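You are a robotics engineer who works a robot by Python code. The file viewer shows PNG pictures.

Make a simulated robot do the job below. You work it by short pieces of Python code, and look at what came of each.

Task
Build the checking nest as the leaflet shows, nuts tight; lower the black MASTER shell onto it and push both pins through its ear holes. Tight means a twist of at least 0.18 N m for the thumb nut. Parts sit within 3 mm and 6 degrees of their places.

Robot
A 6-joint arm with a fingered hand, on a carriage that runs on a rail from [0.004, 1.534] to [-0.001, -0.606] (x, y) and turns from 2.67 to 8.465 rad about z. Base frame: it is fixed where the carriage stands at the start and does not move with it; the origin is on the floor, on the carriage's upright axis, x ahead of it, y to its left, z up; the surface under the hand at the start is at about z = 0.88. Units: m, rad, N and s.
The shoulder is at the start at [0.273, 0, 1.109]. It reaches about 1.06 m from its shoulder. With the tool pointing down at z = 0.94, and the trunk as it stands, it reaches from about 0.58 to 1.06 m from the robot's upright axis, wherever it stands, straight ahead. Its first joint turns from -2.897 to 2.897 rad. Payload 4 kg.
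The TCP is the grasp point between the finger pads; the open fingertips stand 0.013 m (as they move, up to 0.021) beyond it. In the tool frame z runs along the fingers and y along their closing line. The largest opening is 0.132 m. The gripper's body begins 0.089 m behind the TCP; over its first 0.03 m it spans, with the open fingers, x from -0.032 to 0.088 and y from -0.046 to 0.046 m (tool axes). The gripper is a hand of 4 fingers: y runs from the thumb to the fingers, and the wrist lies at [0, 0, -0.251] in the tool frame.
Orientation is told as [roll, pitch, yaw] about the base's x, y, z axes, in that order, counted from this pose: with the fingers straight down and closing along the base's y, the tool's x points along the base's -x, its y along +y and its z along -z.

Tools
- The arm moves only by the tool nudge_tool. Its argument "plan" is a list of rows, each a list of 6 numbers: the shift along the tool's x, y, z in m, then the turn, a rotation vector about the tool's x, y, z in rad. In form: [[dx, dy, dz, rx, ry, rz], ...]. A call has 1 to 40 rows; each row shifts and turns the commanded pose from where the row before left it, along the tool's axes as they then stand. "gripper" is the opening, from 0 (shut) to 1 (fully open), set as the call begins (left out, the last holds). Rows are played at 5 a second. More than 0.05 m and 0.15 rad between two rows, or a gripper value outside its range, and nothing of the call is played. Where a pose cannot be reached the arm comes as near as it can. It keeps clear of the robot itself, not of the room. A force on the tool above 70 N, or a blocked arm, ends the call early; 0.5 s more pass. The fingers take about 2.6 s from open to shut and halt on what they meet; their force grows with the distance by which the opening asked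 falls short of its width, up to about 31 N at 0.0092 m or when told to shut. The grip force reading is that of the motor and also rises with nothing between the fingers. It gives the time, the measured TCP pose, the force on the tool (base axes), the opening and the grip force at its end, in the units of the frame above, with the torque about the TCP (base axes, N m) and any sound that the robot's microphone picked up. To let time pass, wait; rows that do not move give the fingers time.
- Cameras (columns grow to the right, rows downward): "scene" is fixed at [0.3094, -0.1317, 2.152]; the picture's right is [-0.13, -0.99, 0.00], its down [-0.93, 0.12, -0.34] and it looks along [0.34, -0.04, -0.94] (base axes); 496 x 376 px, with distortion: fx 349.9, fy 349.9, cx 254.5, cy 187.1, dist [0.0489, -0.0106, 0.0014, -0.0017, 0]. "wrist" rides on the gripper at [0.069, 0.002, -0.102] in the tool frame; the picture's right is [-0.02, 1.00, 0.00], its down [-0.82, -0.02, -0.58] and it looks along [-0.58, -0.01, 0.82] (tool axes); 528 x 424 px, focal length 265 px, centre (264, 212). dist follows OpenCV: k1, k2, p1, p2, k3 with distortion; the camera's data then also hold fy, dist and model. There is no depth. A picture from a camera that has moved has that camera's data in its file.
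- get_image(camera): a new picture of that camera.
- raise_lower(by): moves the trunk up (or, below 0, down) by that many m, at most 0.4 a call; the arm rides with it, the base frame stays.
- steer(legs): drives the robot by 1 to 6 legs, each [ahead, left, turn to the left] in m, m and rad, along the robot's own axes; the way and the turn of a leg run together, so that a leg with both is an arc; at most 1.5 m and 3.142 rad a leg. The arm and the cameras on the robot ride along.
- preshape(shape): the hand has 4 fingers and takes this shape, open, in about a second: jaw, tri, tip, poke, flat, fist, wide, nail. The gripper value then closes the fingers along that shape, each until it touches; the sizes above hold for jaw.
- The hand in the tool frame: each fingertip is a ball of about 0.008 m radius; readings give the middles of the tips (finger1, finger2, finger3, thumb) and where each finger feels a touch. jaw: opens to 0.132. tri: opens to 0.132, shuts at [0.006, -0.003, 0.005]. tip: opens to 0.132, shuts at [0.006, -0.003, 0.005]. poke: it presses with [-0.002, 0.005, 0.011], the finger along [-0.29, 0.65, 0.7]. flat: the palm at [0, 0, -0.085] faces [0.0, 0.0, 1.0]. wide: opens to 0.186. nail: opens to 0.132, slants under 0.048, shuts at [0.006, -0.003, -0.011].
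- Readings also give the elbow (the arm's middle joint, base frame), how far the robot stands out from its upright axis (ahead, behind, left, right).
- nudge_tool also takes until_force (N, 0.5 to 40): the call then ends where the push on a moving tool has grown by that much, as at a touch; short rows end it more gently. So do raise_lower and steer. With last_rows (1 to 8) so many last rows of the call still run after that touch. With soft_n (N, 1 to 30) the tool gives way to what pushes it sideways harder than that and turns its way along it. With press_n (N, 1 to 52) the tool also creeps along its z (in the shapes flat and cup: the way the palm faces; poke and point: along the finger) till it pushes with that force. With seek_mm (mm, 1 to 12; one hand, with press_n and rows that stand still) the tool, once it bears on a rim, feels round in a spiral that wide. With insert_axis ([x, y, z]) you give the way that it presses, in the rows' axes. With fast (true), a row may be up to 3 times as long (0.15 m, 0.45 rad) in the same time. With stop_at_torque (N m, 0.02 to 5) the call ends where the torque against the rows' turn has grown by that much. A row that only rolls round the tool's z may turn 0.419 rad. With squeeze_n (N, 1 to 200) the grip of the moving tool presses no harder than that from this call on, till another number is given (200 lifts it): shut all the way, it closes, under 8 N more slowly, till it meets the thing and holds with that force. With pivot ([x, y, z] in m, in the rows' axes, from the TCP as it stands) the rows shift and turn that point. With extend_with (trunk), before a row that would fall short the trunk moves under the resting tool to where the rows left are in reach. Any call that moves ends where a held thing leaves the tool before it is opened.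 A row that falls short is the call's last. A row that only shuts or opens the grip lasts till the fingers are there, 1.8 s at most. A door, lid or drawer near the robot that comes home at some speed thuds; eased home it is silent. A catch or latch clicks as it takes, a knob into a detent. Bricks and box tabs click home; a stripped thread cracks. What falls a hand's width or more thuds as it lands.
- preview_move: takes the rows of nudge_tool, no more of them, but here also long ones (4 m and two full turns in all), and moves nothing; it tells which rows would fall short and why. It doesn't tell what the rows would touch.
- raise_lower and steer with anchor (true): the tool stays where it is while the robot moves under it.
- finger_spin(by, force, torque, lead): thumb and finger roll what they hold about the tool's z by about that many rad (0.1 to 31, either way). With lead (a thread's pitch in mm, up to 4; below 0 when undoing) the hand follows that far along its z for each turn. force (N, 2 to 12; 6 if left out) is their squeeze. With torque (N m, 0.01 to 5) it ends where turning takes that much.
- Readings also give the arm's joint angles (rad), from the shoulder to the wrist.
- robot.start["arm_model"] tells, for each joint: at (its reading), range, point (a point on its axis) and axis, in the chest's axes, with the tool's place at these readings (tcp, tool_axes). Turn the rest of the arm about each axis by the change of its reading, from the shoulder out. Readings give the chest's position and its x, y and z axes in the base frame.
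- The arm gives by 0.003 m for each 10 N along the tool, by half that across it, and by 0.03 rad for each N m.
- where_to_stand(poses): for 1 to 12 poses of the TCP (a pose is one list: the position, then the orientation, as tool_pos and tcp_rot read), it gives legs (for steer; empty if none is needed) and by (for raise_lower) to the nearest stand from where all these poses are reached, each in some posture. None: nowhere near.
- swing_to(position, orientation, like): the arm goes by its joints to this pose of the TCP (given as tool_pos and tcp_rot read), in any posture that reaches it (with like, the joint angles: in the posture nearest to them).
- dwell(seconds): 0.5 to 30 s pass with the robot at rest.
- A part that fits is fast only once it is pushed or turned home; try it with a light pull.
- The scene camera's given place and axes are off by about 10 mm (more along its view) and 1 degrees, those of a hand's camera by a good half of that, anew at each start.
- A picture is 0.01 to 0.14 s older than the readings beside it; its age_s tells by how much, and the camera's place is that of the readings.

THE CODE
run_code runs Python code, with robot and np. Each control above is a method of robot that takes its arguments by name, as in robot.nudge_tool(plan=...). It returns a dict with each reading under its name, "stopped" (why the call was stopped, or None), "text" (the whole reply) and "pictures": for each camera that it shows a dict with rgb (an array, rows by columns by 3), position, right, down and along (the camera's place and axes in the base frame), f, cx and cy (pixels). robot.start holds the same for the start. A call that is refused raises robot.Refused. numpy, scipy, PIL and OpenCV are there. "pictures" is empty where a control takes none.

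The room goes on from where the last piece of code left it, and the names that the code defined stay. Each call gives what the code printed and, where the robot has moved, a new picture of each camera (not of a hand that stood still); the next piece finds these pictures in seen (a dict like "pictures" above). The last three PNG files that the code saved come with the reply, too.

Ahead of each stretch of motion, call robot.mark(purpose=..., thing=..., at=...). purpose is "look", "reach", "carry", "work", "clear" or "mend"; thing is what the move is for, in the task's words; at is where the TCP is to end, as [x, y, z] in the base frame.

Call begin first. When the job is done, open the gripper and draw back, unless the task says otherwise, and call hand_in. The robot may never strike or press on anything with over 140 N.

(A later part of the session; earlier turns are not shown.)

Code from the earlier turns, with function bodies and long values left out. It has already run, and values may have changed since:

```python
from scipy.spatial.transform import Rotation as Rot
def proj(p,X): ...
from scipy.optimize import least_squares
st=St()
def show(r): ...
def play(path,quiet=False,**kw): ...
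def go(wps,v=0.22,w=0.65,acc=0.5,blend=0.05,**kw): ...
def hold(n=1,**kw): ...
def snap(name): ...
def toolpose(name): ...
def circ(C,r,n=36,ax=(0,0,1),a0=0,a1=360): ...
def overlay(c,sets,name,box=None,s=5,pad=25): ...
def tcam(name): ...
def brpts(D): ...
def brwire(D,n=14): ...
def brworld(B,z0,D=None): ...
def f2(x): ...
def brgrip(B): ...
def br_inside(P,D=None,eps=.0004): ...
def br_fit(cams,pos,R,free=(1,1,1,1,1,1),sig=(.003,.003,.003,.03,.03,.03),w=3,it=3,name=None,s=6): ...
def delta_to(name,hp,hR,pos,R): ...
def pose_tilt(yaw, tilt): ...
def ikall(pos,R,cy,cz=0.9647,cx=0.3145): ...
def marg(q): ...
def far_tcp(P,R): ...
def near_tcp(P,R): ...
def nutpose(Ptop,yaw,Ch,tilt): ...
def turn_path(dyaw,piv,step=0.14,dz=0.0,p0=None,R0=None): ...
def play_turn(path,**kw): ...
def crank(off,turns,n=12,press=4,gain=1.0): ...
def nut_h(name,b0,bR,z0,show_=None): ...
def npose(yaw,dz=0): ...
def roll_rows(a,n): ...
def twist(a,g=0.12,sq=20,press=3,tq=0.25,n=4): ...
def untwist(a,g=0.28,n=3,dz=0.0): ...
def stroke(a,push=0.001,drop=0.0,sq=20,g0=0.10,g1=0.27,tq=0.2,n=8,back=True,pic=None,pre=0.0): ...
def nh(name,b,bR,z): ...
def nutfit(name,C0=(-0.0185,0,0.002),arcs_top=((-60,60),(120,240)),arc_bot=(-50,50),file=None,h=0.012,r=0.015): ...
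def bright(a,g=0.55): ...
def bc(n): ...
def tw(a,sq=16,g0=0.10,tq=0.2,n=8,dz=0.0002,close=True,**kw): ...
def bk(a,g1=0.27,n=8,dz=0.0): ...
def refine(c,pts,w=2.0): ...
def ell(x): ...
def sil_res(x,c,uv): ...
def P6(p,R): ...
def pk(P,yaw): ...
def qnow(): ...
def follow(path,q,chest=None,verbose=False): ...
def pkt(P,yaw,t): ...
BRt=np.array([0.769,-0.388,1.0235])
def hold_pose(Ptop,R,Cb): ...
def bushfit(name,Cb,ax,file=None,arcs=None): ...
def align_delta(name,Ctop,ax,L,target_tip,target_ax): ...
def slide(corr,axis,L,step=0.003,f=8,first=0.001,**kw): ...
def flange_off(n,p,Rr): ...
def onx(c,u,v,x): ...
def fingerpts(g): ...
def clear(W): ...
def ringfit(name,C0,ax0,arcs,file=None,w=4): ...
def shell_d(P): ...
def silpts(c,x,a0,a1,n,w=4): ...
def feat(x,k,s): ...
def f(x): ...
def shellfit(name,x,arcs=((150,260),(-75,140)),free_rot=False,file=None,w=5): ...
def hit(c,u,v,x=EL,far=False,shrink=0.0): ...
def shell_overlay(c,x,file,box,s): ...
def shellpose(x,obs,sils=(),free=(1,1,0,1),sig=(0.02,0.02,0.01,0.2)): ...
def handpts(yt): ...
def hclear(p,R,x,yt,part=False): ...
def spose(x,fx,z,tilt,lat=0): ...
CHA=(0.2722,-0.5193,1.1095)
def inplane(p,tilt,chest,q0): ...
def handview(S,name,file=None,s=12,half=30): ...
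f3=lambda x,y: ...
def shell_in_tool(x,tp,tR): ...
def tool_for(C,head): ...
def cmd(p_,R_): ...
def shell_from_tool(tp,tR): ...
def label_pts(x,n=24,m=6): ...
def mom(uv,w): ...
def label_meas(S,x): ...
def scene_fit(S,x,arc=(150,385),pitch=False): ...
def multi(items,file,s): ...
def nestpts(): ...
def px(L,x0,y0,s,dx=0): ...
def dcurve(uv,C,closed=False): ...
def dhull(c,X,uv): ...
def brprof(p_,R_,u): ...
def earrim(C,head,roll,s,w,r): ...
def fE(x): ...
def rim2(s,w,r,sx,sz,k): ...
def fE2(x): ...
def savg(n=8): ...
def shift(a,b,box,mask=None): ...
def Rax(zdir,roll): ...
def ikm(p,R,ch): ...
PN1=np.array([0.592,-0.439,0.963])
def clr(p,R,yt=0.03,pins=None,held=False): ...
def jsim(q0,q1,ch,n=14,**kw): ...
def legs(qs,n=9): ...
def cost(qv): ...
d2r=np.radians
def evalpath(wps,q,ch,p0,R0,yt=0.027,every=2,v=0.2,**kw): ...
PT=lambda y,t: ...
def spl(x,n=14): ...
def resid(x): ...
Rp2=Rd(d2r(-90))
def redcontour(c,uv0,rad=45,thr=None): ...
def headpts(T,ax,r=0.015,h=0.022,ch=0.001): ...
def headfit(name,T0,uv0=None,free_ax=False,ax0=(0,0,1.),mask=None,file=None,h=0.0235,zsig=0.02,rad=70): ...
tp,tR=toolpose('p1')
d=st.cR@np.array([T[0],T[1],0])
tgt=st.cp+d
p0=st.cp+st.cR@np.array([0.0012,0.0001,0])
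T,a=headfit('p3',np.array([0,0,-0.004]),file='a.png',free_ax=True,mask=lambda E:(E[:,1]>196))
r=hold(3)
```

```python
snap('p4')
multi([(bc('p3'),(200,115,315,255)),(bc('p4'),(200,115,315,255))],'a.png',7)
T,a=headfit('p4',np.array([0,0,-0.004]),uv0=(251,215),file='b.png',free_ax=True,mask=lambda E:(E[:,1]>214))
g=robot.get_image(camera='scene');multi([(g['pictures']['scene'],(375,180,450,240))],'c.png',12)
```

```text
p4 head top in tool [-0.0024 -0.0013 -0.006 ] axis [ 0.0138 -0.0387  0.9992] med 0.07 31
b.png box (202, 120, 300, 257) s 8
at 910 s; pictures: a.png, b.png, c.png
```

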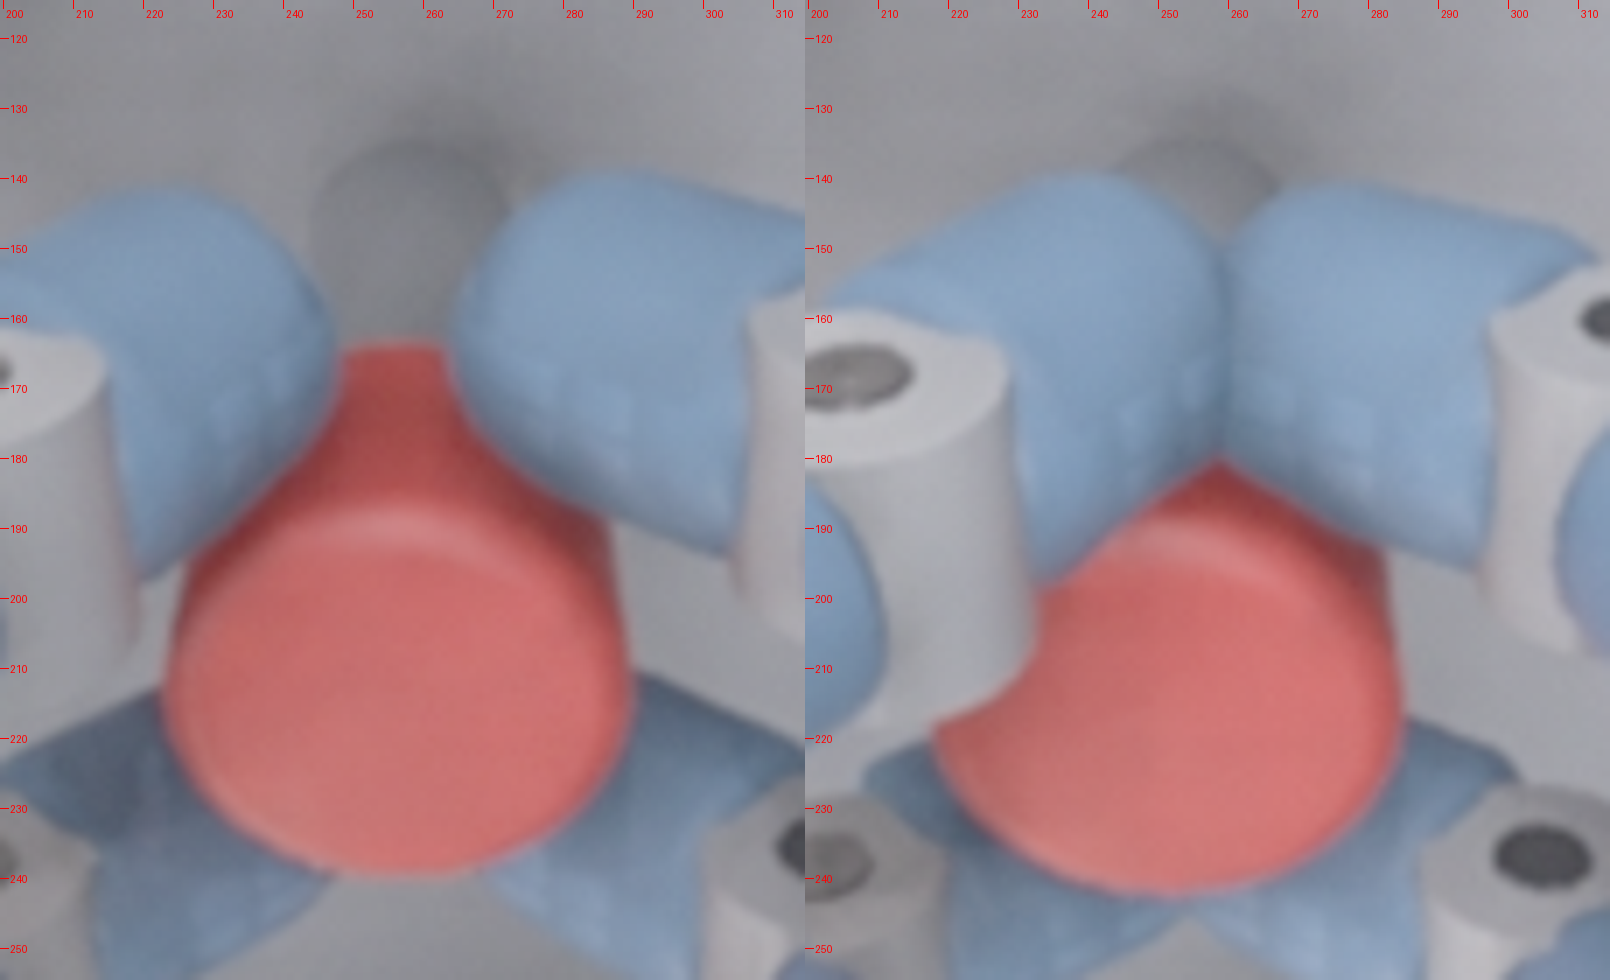

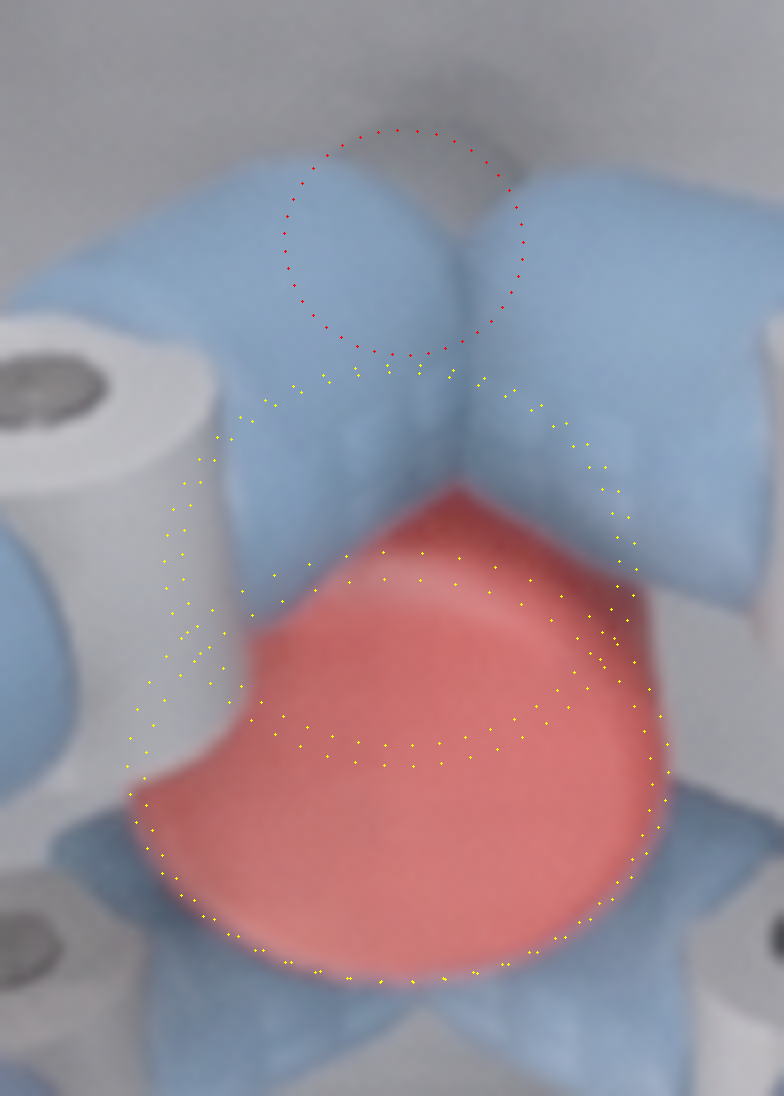

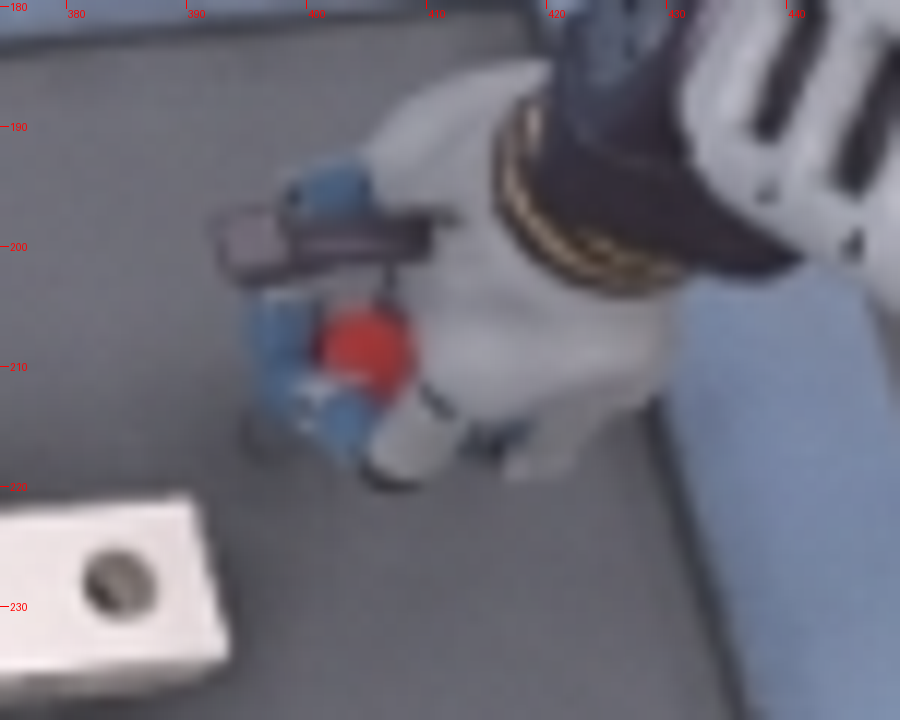

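```python
RiR=Rax((0.005,1,0),0)
path,Q=evalpath([(np.array([0.66,-0.66,1.04]),Rp2@Rot.from_rotvec([0,d2r(25),0]).as_matrix()),(np.array([0.755,-0.54,1.03]),Rp2@Rot.from_rotvec([0,d2r(85),0]).as_matrix()),(np.array([0.7685,-0.50,1.0235]),RiR)],qnow(),CHA,st.cp+[0,0,0.04],st.cR,pins=(PN1,),held=True,yt=.012)
print(Rp2@Rot.from_rotvec([0,d2r(90),0]).as_matrix())
robot.mark(purpose='carry',thing='pin',at=[0.769,-0.50,1.024])
r=go([st.cp+[0,0,0.04]],v=0.1)
r=robot.dwell(seconds=0.5);st.last=r;show(r);print(r['fingertips'])
snap('p5');T,a=headfit('p5',np.array([0,0,-0.004]),uv0=(251,215),free_ax=True,mask=lambda E:(E[:,1]>216))
multi([(bc('p4'),(200,115,315,255)),(bc('p5'),(200,115,315,255))],'a.png',7)
```

```text
{'err': np.float64(0.0), 'marg': [2.28, 1.18, 0.34, 1.69, 0.26, 1.83], 'step': np.float64(0.12), 'j5min': np.float64(0.72)} 15
   [ 0.636 -0.687  1.003] [ 0.45  0.22  2.22  0.04  0.72 -0.48] [276. 243. 205.  42.]
   [ 0.649 -0.673  1.023] [ 0.52  0.25  2.13  0.27  0.91 -0.7 ] [287. 225. 198.  64.]
   [ 0.666 -0.652  1.038] [ 0.57  0.33  2.03  0.46  1.11 -0.85] [280. 191. 169.  85.]
   [ 0.688 -0.624  1.037] [ 0.59  0.45  1.97  0.64  1.27 -0.95] [233. 152. 143.  95.]
   [ 0.711 -0.595  1.035] [ 0.58  0.57  1.91  0.79  1.42 -1.03] [188. 121. 131. 106.]
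   [ 0.734 -0.567  1.032] [ 0.55  0.71  1.86  0.94  1.58 -1.09] [147.  93. 135. 119.]
   [ 0.757 -0.533  1.029] [ 0.5   0.84  1.82  1.09  1.72 -1.15] [107.  55. 151. 113.]
   [ 0.768 -0.5    1.024] [ 0.44  0.88  1.83  1.17  1.75 -1.17] [ 74.  27. 150.  89.]
   [ 0.768 -0.5    1.024] [ 0.44  0.88  1.83  1.17  1.75 -1.17] [ 74.  27. 150.  89.]
[[-0.  1. -0.]
 [ 0.  0.  1.]
 [ 1.  0. -0.]]
t 910.8 pos [0.6327, -0.6888, 1.0013] rot [0.004, 0.005, -1.568] F [-0.3, -0.3, -0.5] T [0.0, 0.01, 0.0] w 0.002 gf 0.0 stop None
    joints allow a turn about the tool's z of: [3.316, -2.443]
t 911.3 pos [0.6326, -0.6888, 1.0012] rot [0.004, 0.005, -1.568] F [-0.8, 0.7, -0.5] T [-0.01, 0.0, 0.03] w 0.0002 gf 30.9 stop None
    mean force: [-0.12, -0.01, -0.3]
    touch: [-, -, [-0.0155, -0.0033, 0.0047], [0.0164, -0.0014, 0.0035]]
[[0.018, 0.0086, 0.0038], [-0.0182, 0.0038, 0.0039], [-0.0182, -0.0059, 0.0052], [0.0201, -0.003, 0.0035]]
p5 head top in tool [-0.002  -0.0009 -0.0042] axis [ 0.0117 -0.0845  0.9964] med 0.05 29
at 911 s; pictures: scene, wrist, a.png
```

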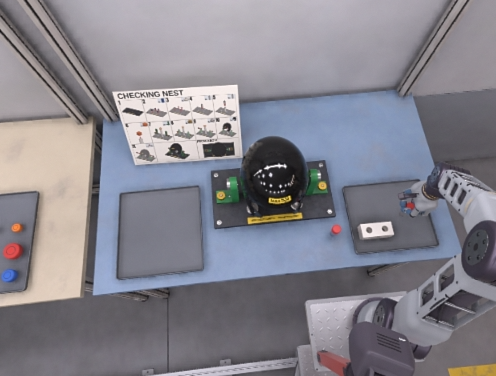

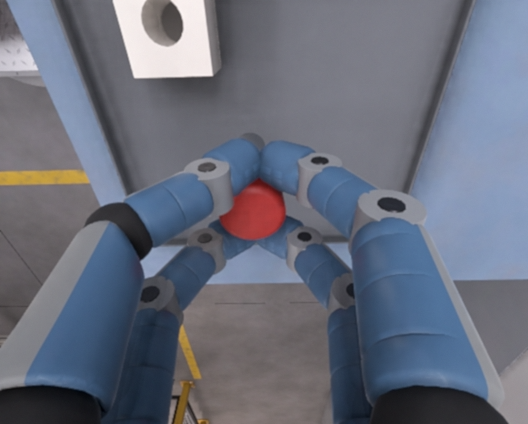

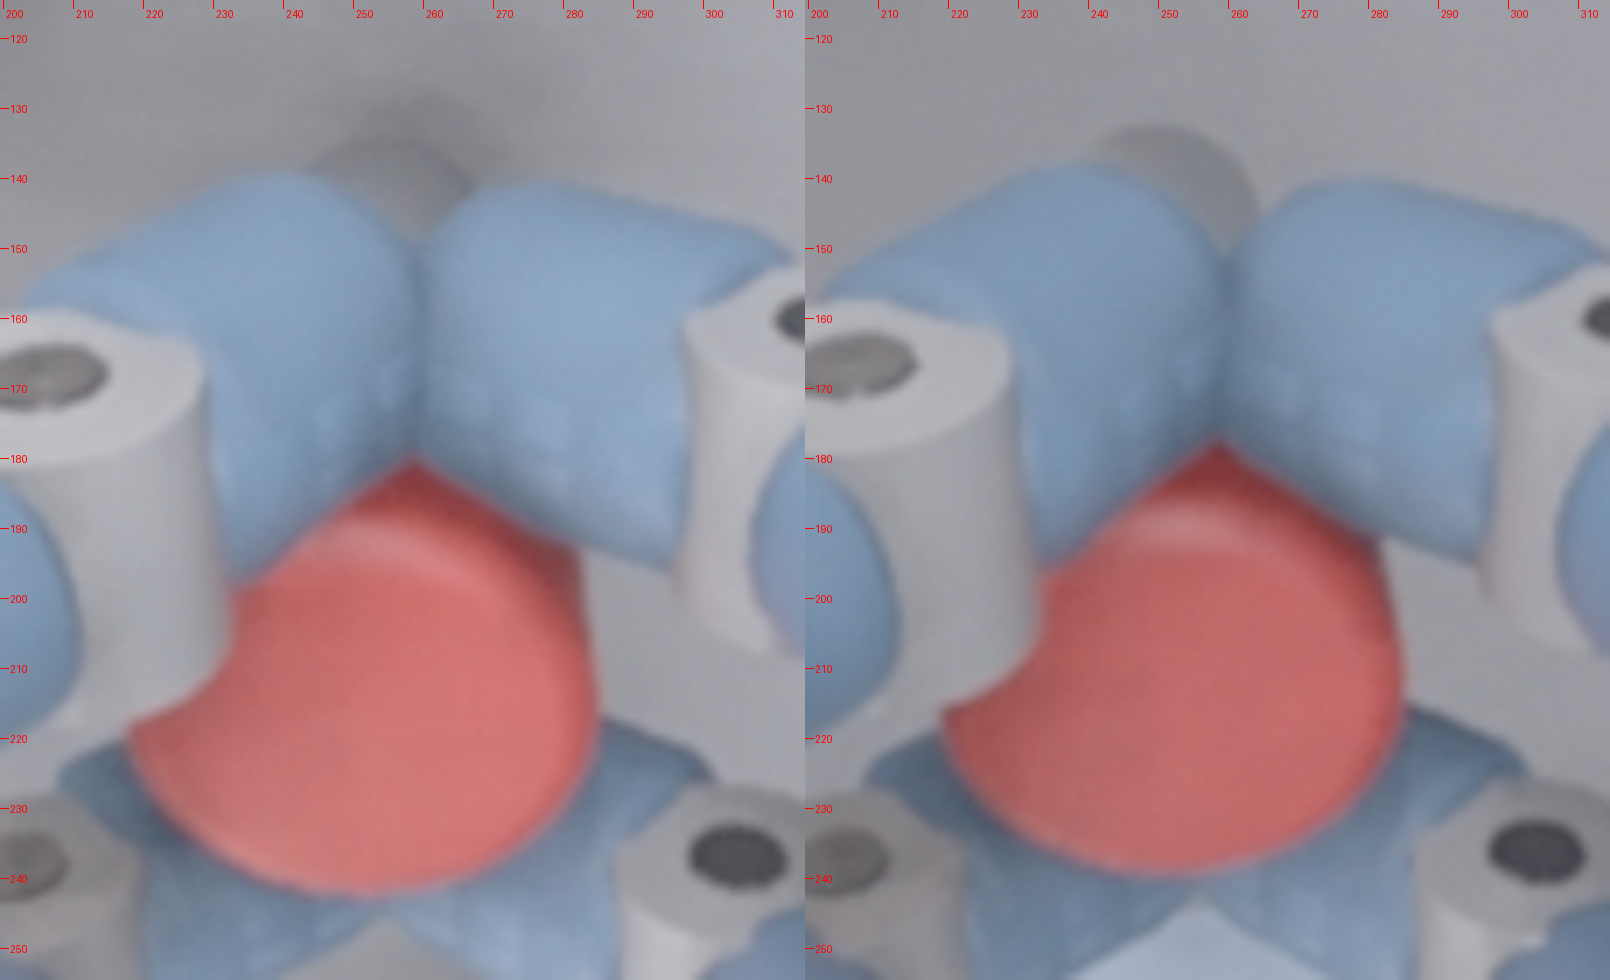

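```python
r=go([(np.array([0.66,-0.66,1.04]),Rp2@Rot.from_rotvec([0,d2r(25),0]).as_matrix()),(np.array([0.755,-0.54,1.03]),Rp2@Rot.from_rotvec([0,d2r(85),0]).as_matrix()),(np.array([0.770,-0.50,1.0245]),RiR)],v=0.2)
print(r['fingertips'])
snap('p6');Sg=robot.get_image(camera='scene')['pictures']['scene']
multi([(bc('p6'),(195,70,325,255))],'a.png',7);multi([(Sg,(305,160,385,205))],'c.png',14)
```

```text
t 915.0 pos [0.7696, -0.4993, 1.0254] rot [-0.81, 1.567, -2.388] F [-0.2, 0.5, -0.2] T [-0.02, 0.02, 0.0] w 0.0002 gf 30.8 stop None
    joints allow a turn about the tool's z of: [4.189, -1.745]
[[0.018, 0.0071, 0.0042], [-0.0184, 0.0031, 0.0038], [-0.0178, -0.0067, 0.0033], [0.0209, -0.0013, 0.0024]]
at 915 s; pictures: scene, wrist, a.png, c.png
```

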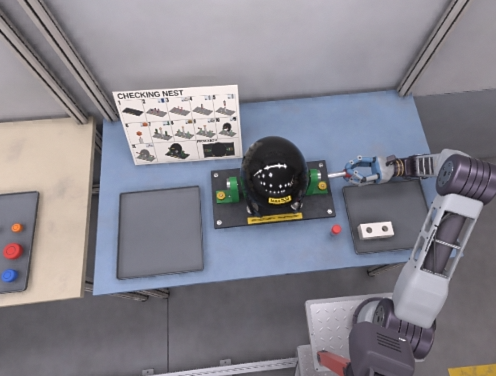

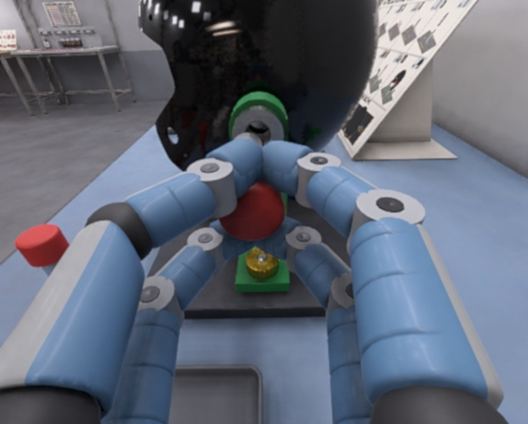

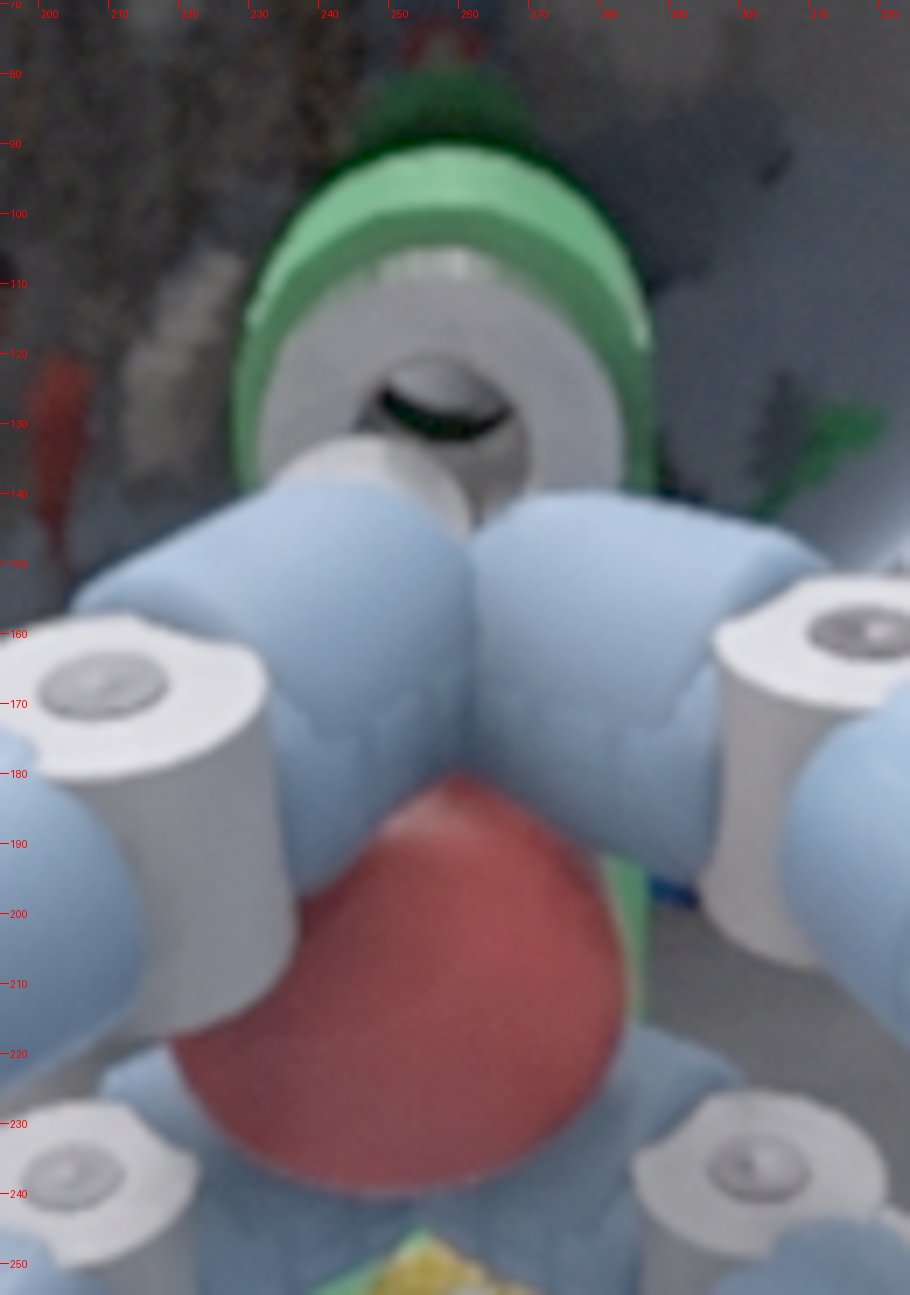

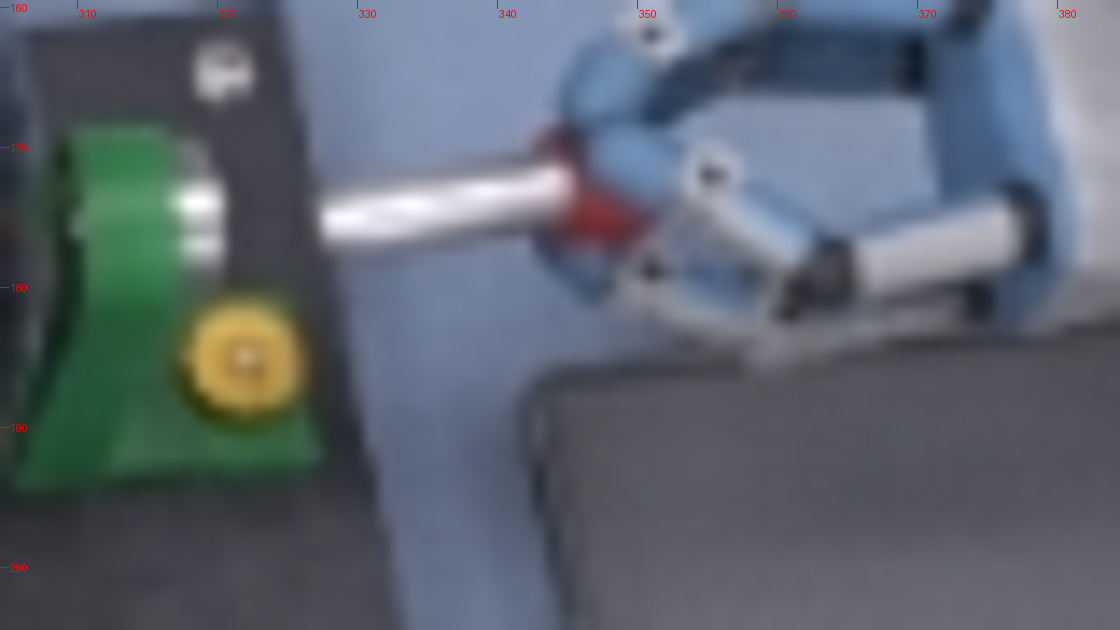

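```python
def pinpose(name,tippts,T0=(-.002,-.001,-.004),uv0=(251,215),vmin=216,Lr=0.076):
    tc=tcam(name);E=redcontour(tc,uv0,50)[:,:2];E=E[E[:,1]>vmin]
    def mk(x): a=np.array([x[3],x[4],1]);return x[:3],a/np.linalg.norm(a)
    def f(x):
        T,a=mk(x);return np.r_[dhull(tc,headpts(T,a,h=.0235),E),2*dcurve(tippts,proj(tc,circ(T+a*Lr,0.01,48,a)),True),(x[2]-T0[2])/.003]
    so=least_squares(f,np.r_[T0,0,-.1],x_scale=[.001]*3+[.02]*2,loss='soft_l1',f_scale=.4,max_nfev=15);T,a=mk(so.x)
    print('top',T,'axis',a,'tip',T+0.08*a,'res',np.abs(so.fun).max().round(2),np.median(np.abs(so.fun)).round(2));return T,a
T,a=pinpose('p6',px([(275,478),(310,448),(355,434),(405,442),(445,475),(468,515)],195,70,7))
tc=tcam('p6');tp,tR=toolpose('p6');F0=tR.T@(BRt-[0,.01,0]-tp);ax=tR.T@np.array([0.005,1,0])
Ef=px([(258,450),(275,365),(330,305),(390,282),(440,276),(500,285),(570,330),(612,400),(624,470)],195,70,7);Eb=px([(358,425),(375,385),(420,358),(460,358),(505,390),(528,440),(522,485)],195,70,7)
so=least_squares(lambda x:np.r_[dcurve(Ef,proj(tc,circ(x[:3],0.0197,60,ax)),True),dcurve(Eb,proj(tc,circ(x[:3],x[3],60,ax)),True),(x[2]-F0[2])/.001],np.r_[F0,.0103],x_scale=.001);Ff=so.x[:3]
print('flange in tool: expected',F0,'seen',so.x,so.fun.round(1),'axis',ax)
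```

```text
top [-0.0049 -0.0016 -0.0022] axis [ 0.0679 -0.0854  0.994 ] tip [ 0.0006 -0.0084  0.0773] res 0.93 0.22
flange in tool: expected [-0.0015 -0.002   0.1025] seen [-0.0023 -0.0016  0.1025  0.0102] [-0.5 -0.7 -0.1  0.7  0.8  0.4  0.1 -0.2 -1.1  0.9 -0.2 -0.8 -0.9  0.   0.4  0.6 -0.1] axis [ 0.0003 -0.0022  1.    ]
at 915 s; pictures: none, as the robot has not moved
```

```python
def relpose(tip,a,F,ax,gap):
    v=np.cross(a,ax);dR=Rot.from_rotvec(v/(np.linalg.norm(v)+1e-12)*np.arcsin(np.linalg.norm(v))).as_matrix()
    return st.cp+st.cR@(F-gap*ax-dR@tip),st.cR@dR
a_=np.array([0.056,-0.088,0.994]);a_/=np.linalg.norm(a_)
pn,Rn=relpose(np.array([0.0015,-0.0085,0.075]),a_,Ff,ax,0.004);print(pn)
robot.mark(purpose='carry',thing='pin',at=[round(float(v),3) for v in pn])
r=go([(pn,Rn)],v=0.06,w=0.3)
snap('p7');Sg=robot.get_image(camera='scene')['pictures']['scene']
multi([(bc('p7'),(195,70,325,255))],'a.png',7);multi([(Sg,(305,160,385,205))],'c.png',14)
```

```text
[ 0.7706 -0.477   1.0249]
t 915.9 pos [0.769, -0.4778, 1.0249] rot [-0.001, 1.511, -1.663] F [0.2, 0.6, -0.5] T [-0.02, 0.01, 0.01] w 0.0002 gf 31.1 stop None
    joints allow a turn about the tool's z of: [4.189, -1.745]
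at 916 s; pictures: scene, wrist, a.png, c.png
```

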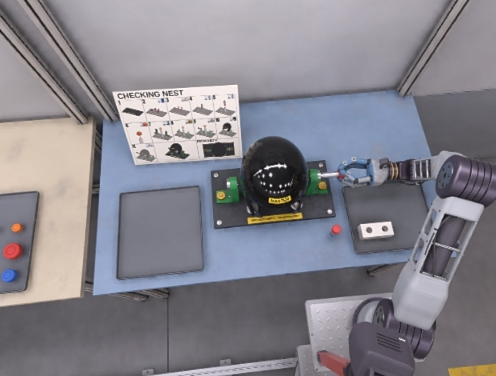

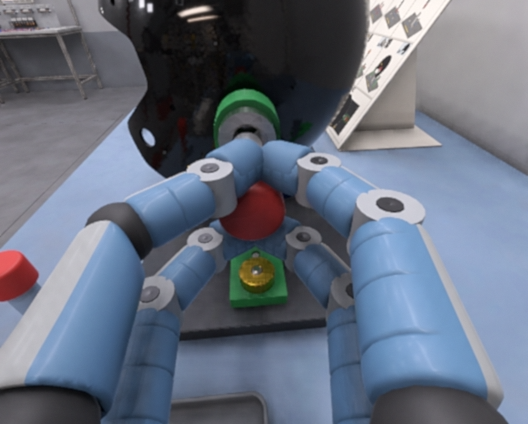

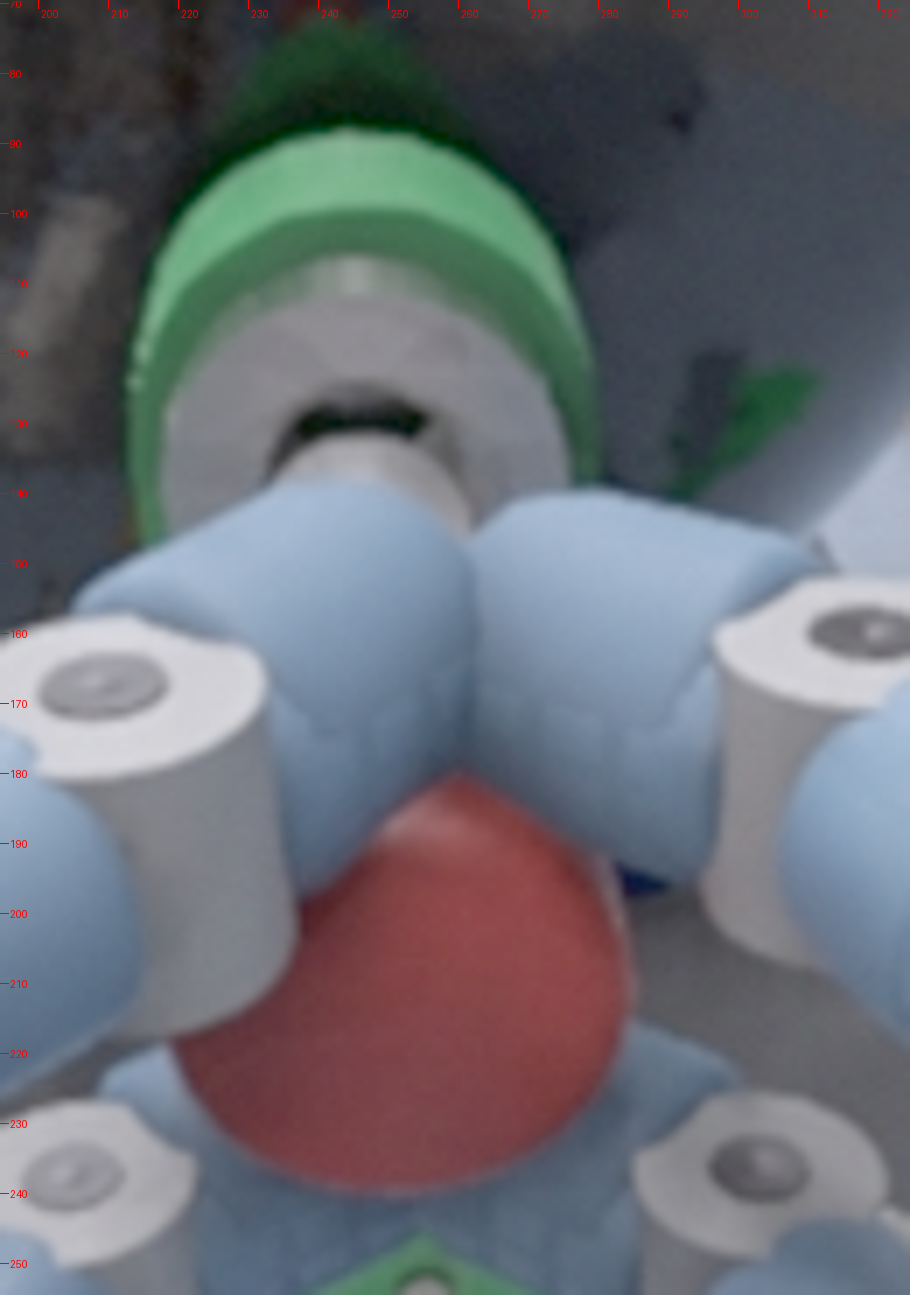

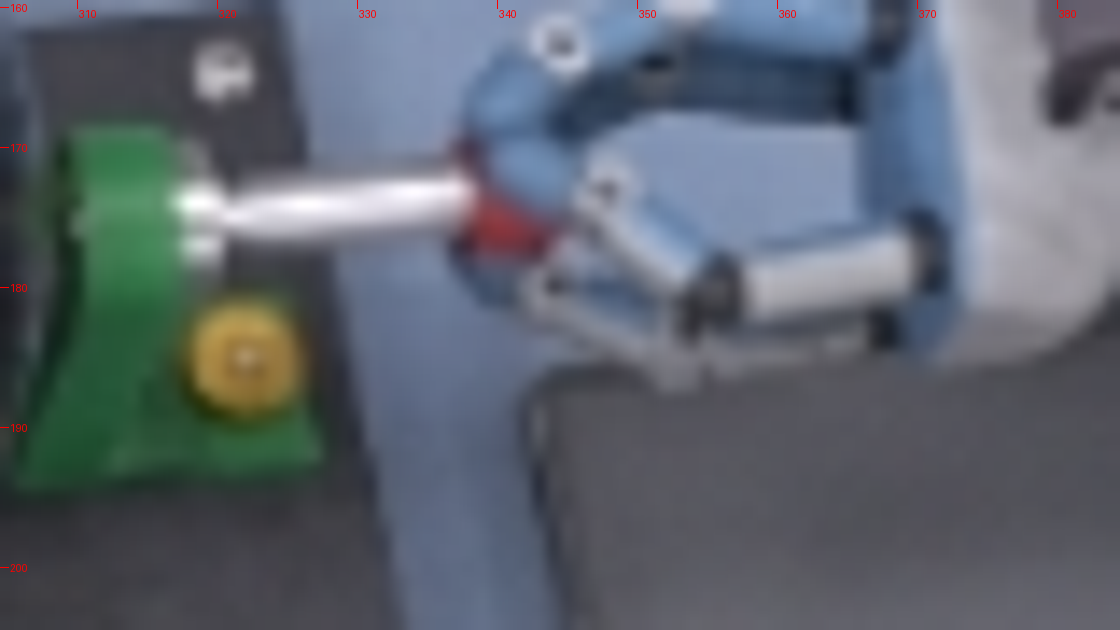

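```python
def flangefit(name,Ef,Eb,Fw,axw):
    tc=tcam(name);tp,tR=toolpose(name);F0=tR.T@(Fw-tp);ax=tR.T@np.array(axw)
    so=least_squares(lambda x:np.r_[dcurve(Ef,proj(tc,circ(x[:3],0.0197,60,ax)),True),dcurve(Eb,proj(tc,circ(x[:3],x[3],60,ax)),True),(x[2]-F0[2])/.001,(x[3]-.0103)/.0002],np.r_[F0,.0103],x_scale=.001)
    print('flange in tool: expected',F0,'seen',so.x,so.fun.round(1),'axis',ax);return so.x[:3],ax
Ff,ax=flangefit('p7',px([(162,460),(178,390),(230,328),(290,300),(350,293),(420,298),(490,335),(548,400),(570,470)],195,70,7),px([(270,455),(295,410),(355,382),(415,398),(450,440)],195,70,7),BRt-[0,.01,0],(0.005,1,0))
tc=tcam('p7');tipp=px([(272,476),(310,445),(355,433),(405,441),(445,472),(468,515)],195,70,7)
for zr in(0.068,0.071):
    so=least_squares(lambda x:dcurve(tipp,proj(tc,circ([x[0],x[1],zr],0.01,48,ax)),True),[0,-.008],x_scale=.001);C=np.r_[so.x,zr]
    e=Ff-C;print(zr,C,'ring to bore, across',e-ax*(e@ax),'along',e@ax)
```

```text
flange in tool: expected [ 0.003  -0.0073  0.0774] seen [ 0.003  -0.0081  0.0773  0.0103] [ 0.  -0.7 -0.6  0.1  0.9  0.4  0.5 -0.3 -1.   0.8 -0.2 -0.9 -0.4  0.7 -0.1 -0. ] axis [ 0.0585 -0.086   0.9946]
0.068 [ 0.0022 -0.0078  0.068 ] ring to bore, across [0.0003 0.0005 0.    ] along 0.009327007848065087
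0.071 [ 0.0012 -0.008   0.071 ] ring to bore, across [ 0.0014  0.0004 -0.    ] along 0.0063829163393602
at 916 s; pictures: none, as the robot has not moved
```

```python
robot.mark(purpose='work',thing='pin',at=[0.771,-0.417,1.026])
axR=np.array([0.005,1,0]);axR/=np.linalg.norm(axR);y0=st.last['tool_pos'][1]
r=slide(st.cR@np.array([0.0009,0.0004,0]),axR,0.062,step=0.004,f=6)
print('went',r['tool_pos'][1]-y0,r['fingertips'])
snap('p8');Sg=robot.get_image(camera='scene')['pictures']['scene']
multi([(bc('p8'),(185,70,325,255))],'a.png',6);multi([(Sg,(295,160,375,205))],'c.png',14)
```

```text
t 919.8 pos [0.7715, -0.4153, 1.0253] rot [0.018, 1.517, -1.643] F [-0.6, -0.5, -2.6] T [-0.08, 0.0, 0.02] w 0.0002 gf 30.6 stop None
    joints allow a turn about the tool's z of: [4.189, -1.745]
went 0.0625 [[0.018, 0.0071, 0.0042], [-0.0184, 0.0031, 0.0038], [-0.0178, -0.0067, 0.0033], [0.0209, -0.0013, 0.0024]]
at 920 s; pictures: scene, wrist, a.png, c.png
```

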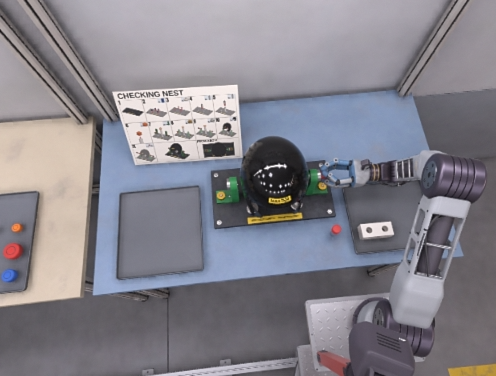

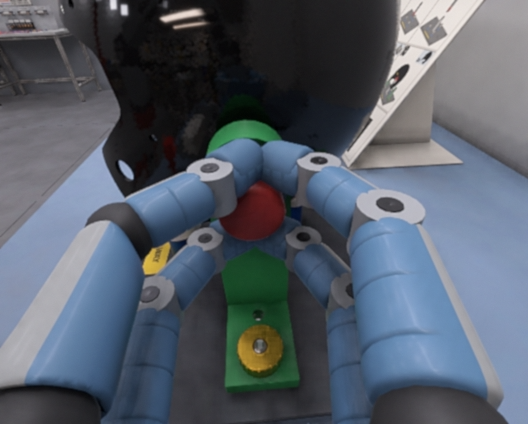

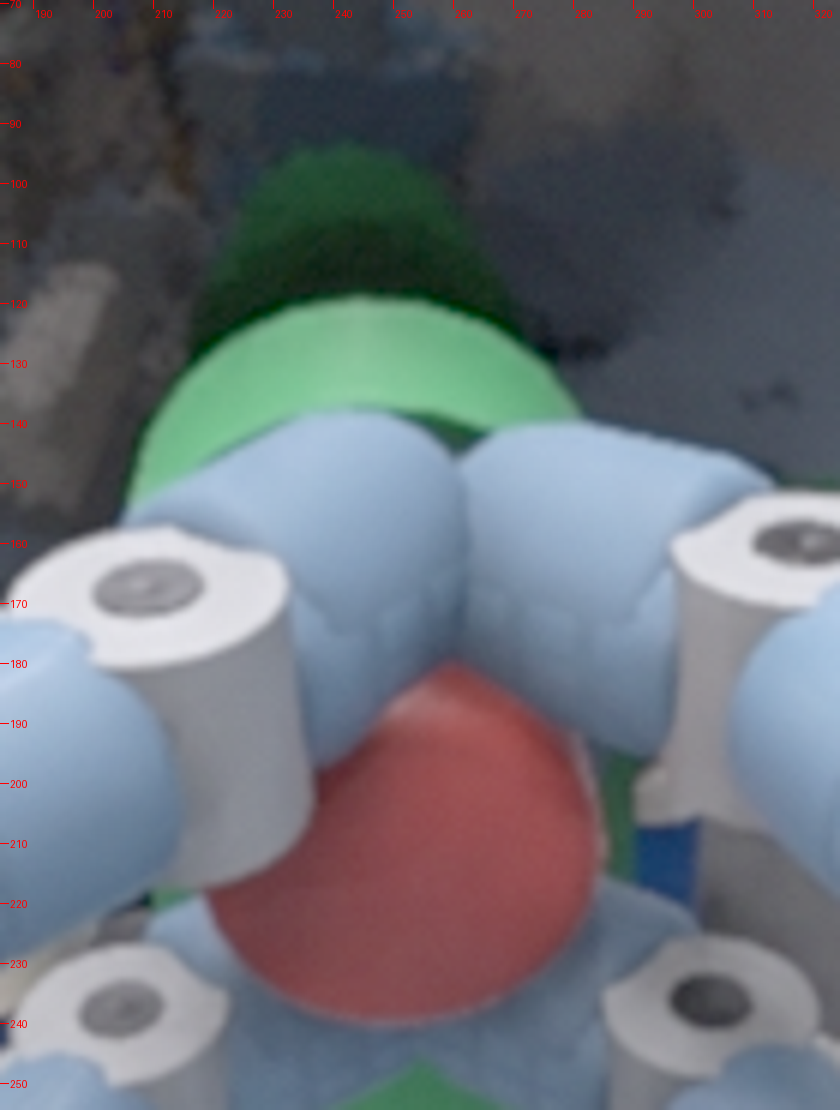

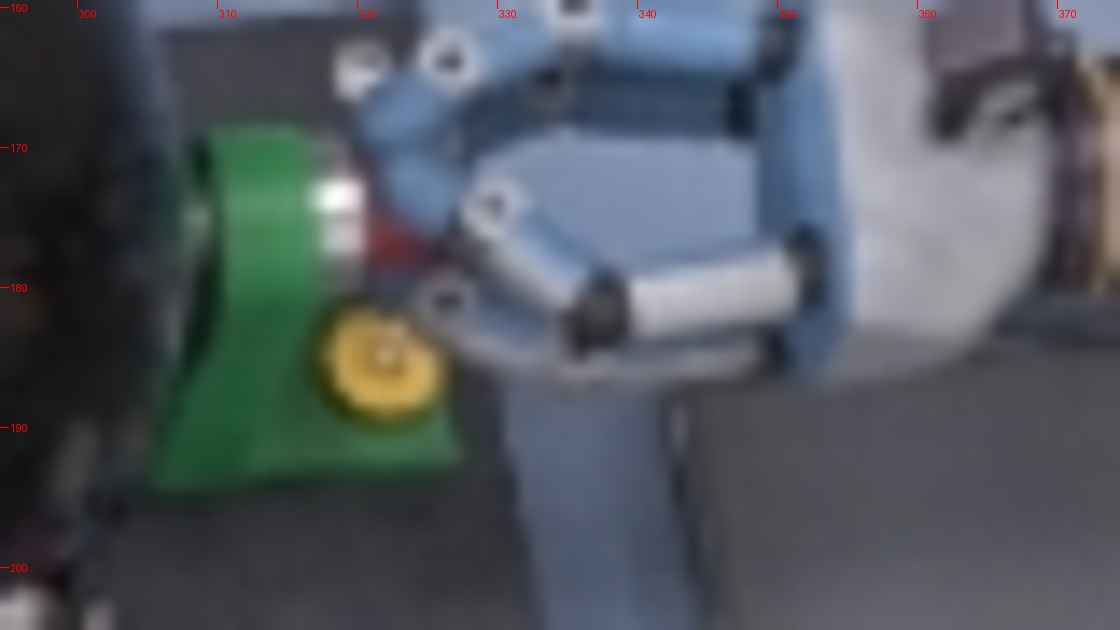

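```python
y0=r['tool_pos'][1]
r=slide([0,0,-0.0006],axR,0.006,step=0.001,f=4,first=0.0007)
print('went',r['tool_pos'][1]-y0,r['fingertips'])
snap('p9');Sg=robot.get_image(camera='scene')['pictures']['scene']
multi([(bc('p8'),(195,110,315,255)),(bc('p9'),(195,110,315,255))],'a.png',6);multi([(Sg,(295,160,375,205))],'c.png',14)
```

```text
t 921.7 pos [0.7706, -0.4112, 1.0239] rot [0.02, 1.519, -1.641] F [0.2, -2.5, -2.9] T [-0.01, -0.03, -0.02] w 0.0002 gf 31.0 stop stopped in row 7: the force on the tool changed by as much as was asked; the commanded pose now lies on the row's line, as far along as the tool got
    joints allow a turn about the tool's z of: [4.189, -1.745]
    stopped in row 7: the force on the tool changed by as much as was asked; the commanded pose now lies on the row's line, as far along as the tool got
went 0.0040999999999999925 [[0.018, 0.0071, 0.0042], [-0.0184, 0.0031, 0.0038], [-0.0178, -0.0067, 0.0033], [0.0209, -0.0013, 0.0024]]
at 922 s; pictures: scene, wrist, a.png, c.png
```

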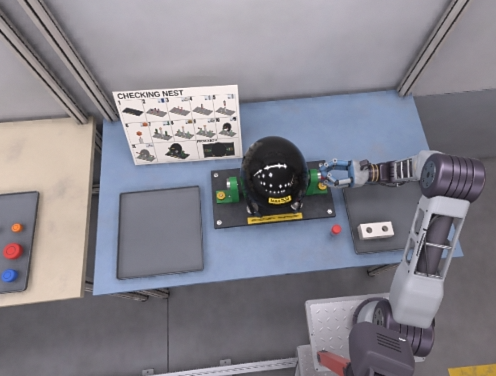

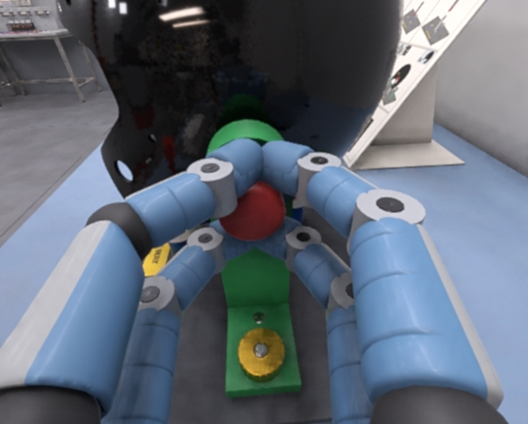

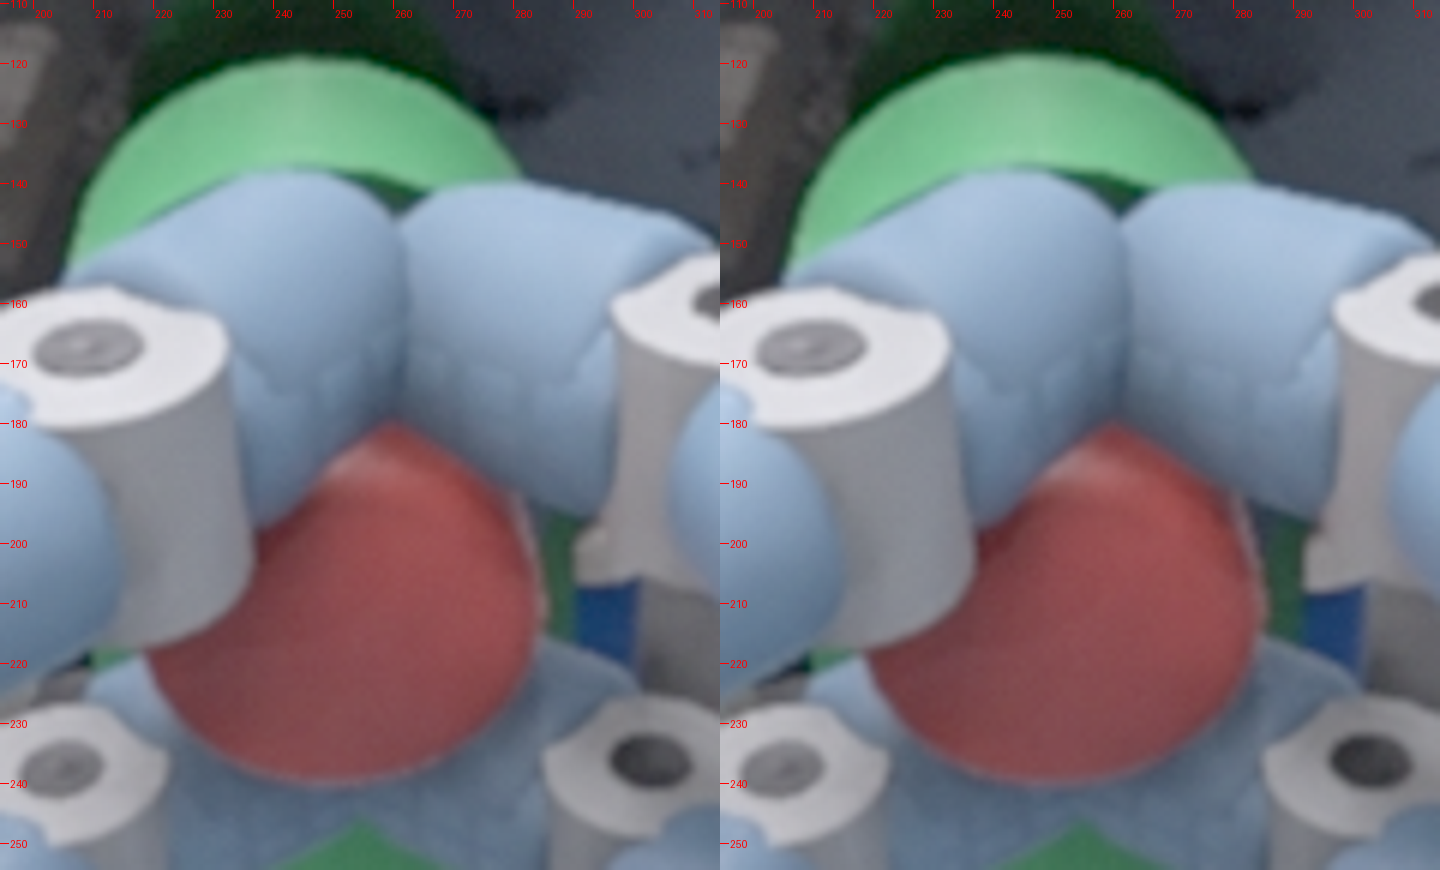

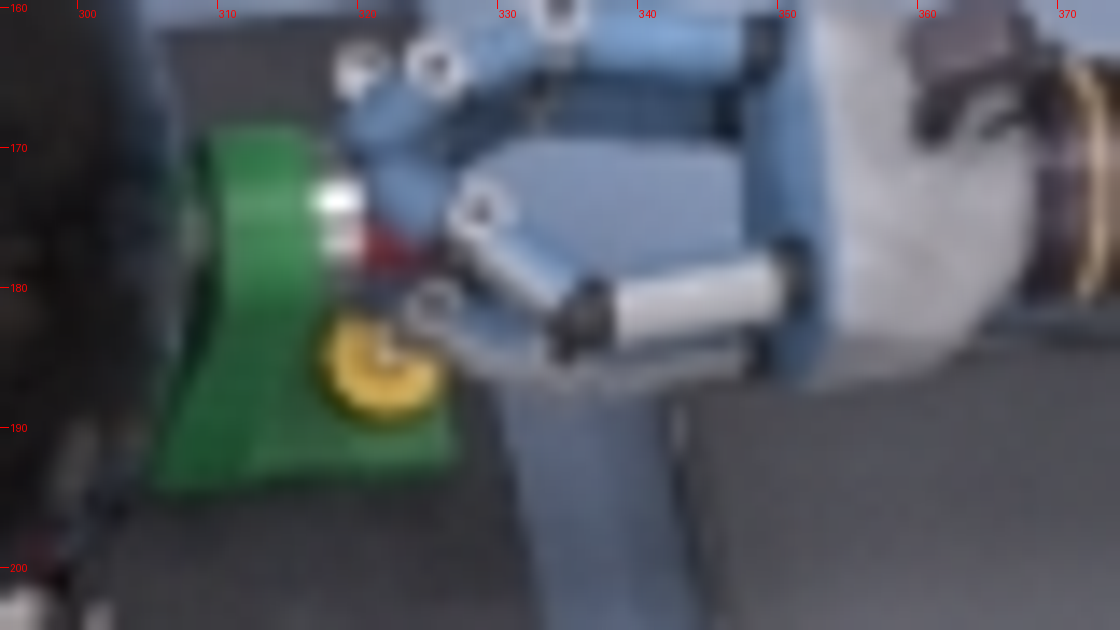

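```python
robot.mark(purpose='clear',thing='pin',at=[0.771,-0.46,1.03])
p0=st.cp.copy()
r=play([(p0,st.cR)]*5,gripper=0.25);print(r['fingertips'])
if r['grip_width']>0.036:
    r=go([p0+[0,-0.045,0.004]],v=0.1)
snap('p10');Sg=robot.get_image(camera='scene')['pictures']['scene']
multi([(bc('p10'),(185,70,325,255))],'a.png',6);multi([(Sg,(295,160,375,205))],'c.png',14)
```

```text
t 924.2 pos [0.7726, -0.4123, 1.0253] rot [0.02, 1.519, -1.641] F [0.2, 0.2, -1.0] T [0.01, 0.0, -0.03] w 0.0474 gf 0.1 stop None
    mean force: [0.19, -0.49, -0.47]
    joints allow a turn about the tool's z of: [4.189, -1.745]
[[0.0184, 0.0306, 0.0063], [-0.0184, 0.0314, 0.0067], [-0.0176, -0.0322, 0.0053], [0.0178, -0.0327, 0.0049]]
t 925.4 pos [0.7714, -0.4573, 1.0275] rot [0.026, 1.518, -1.638] F [0.0, -1.0, 0.8] T [0.01, -0.01, 0.0] w 0.0474 gf 0.0 stop None
    joints allow a turn about the tool's z of: [4.189, -1.745]
at 925 s; pictures: scene, wrist, a.png, c.png
```

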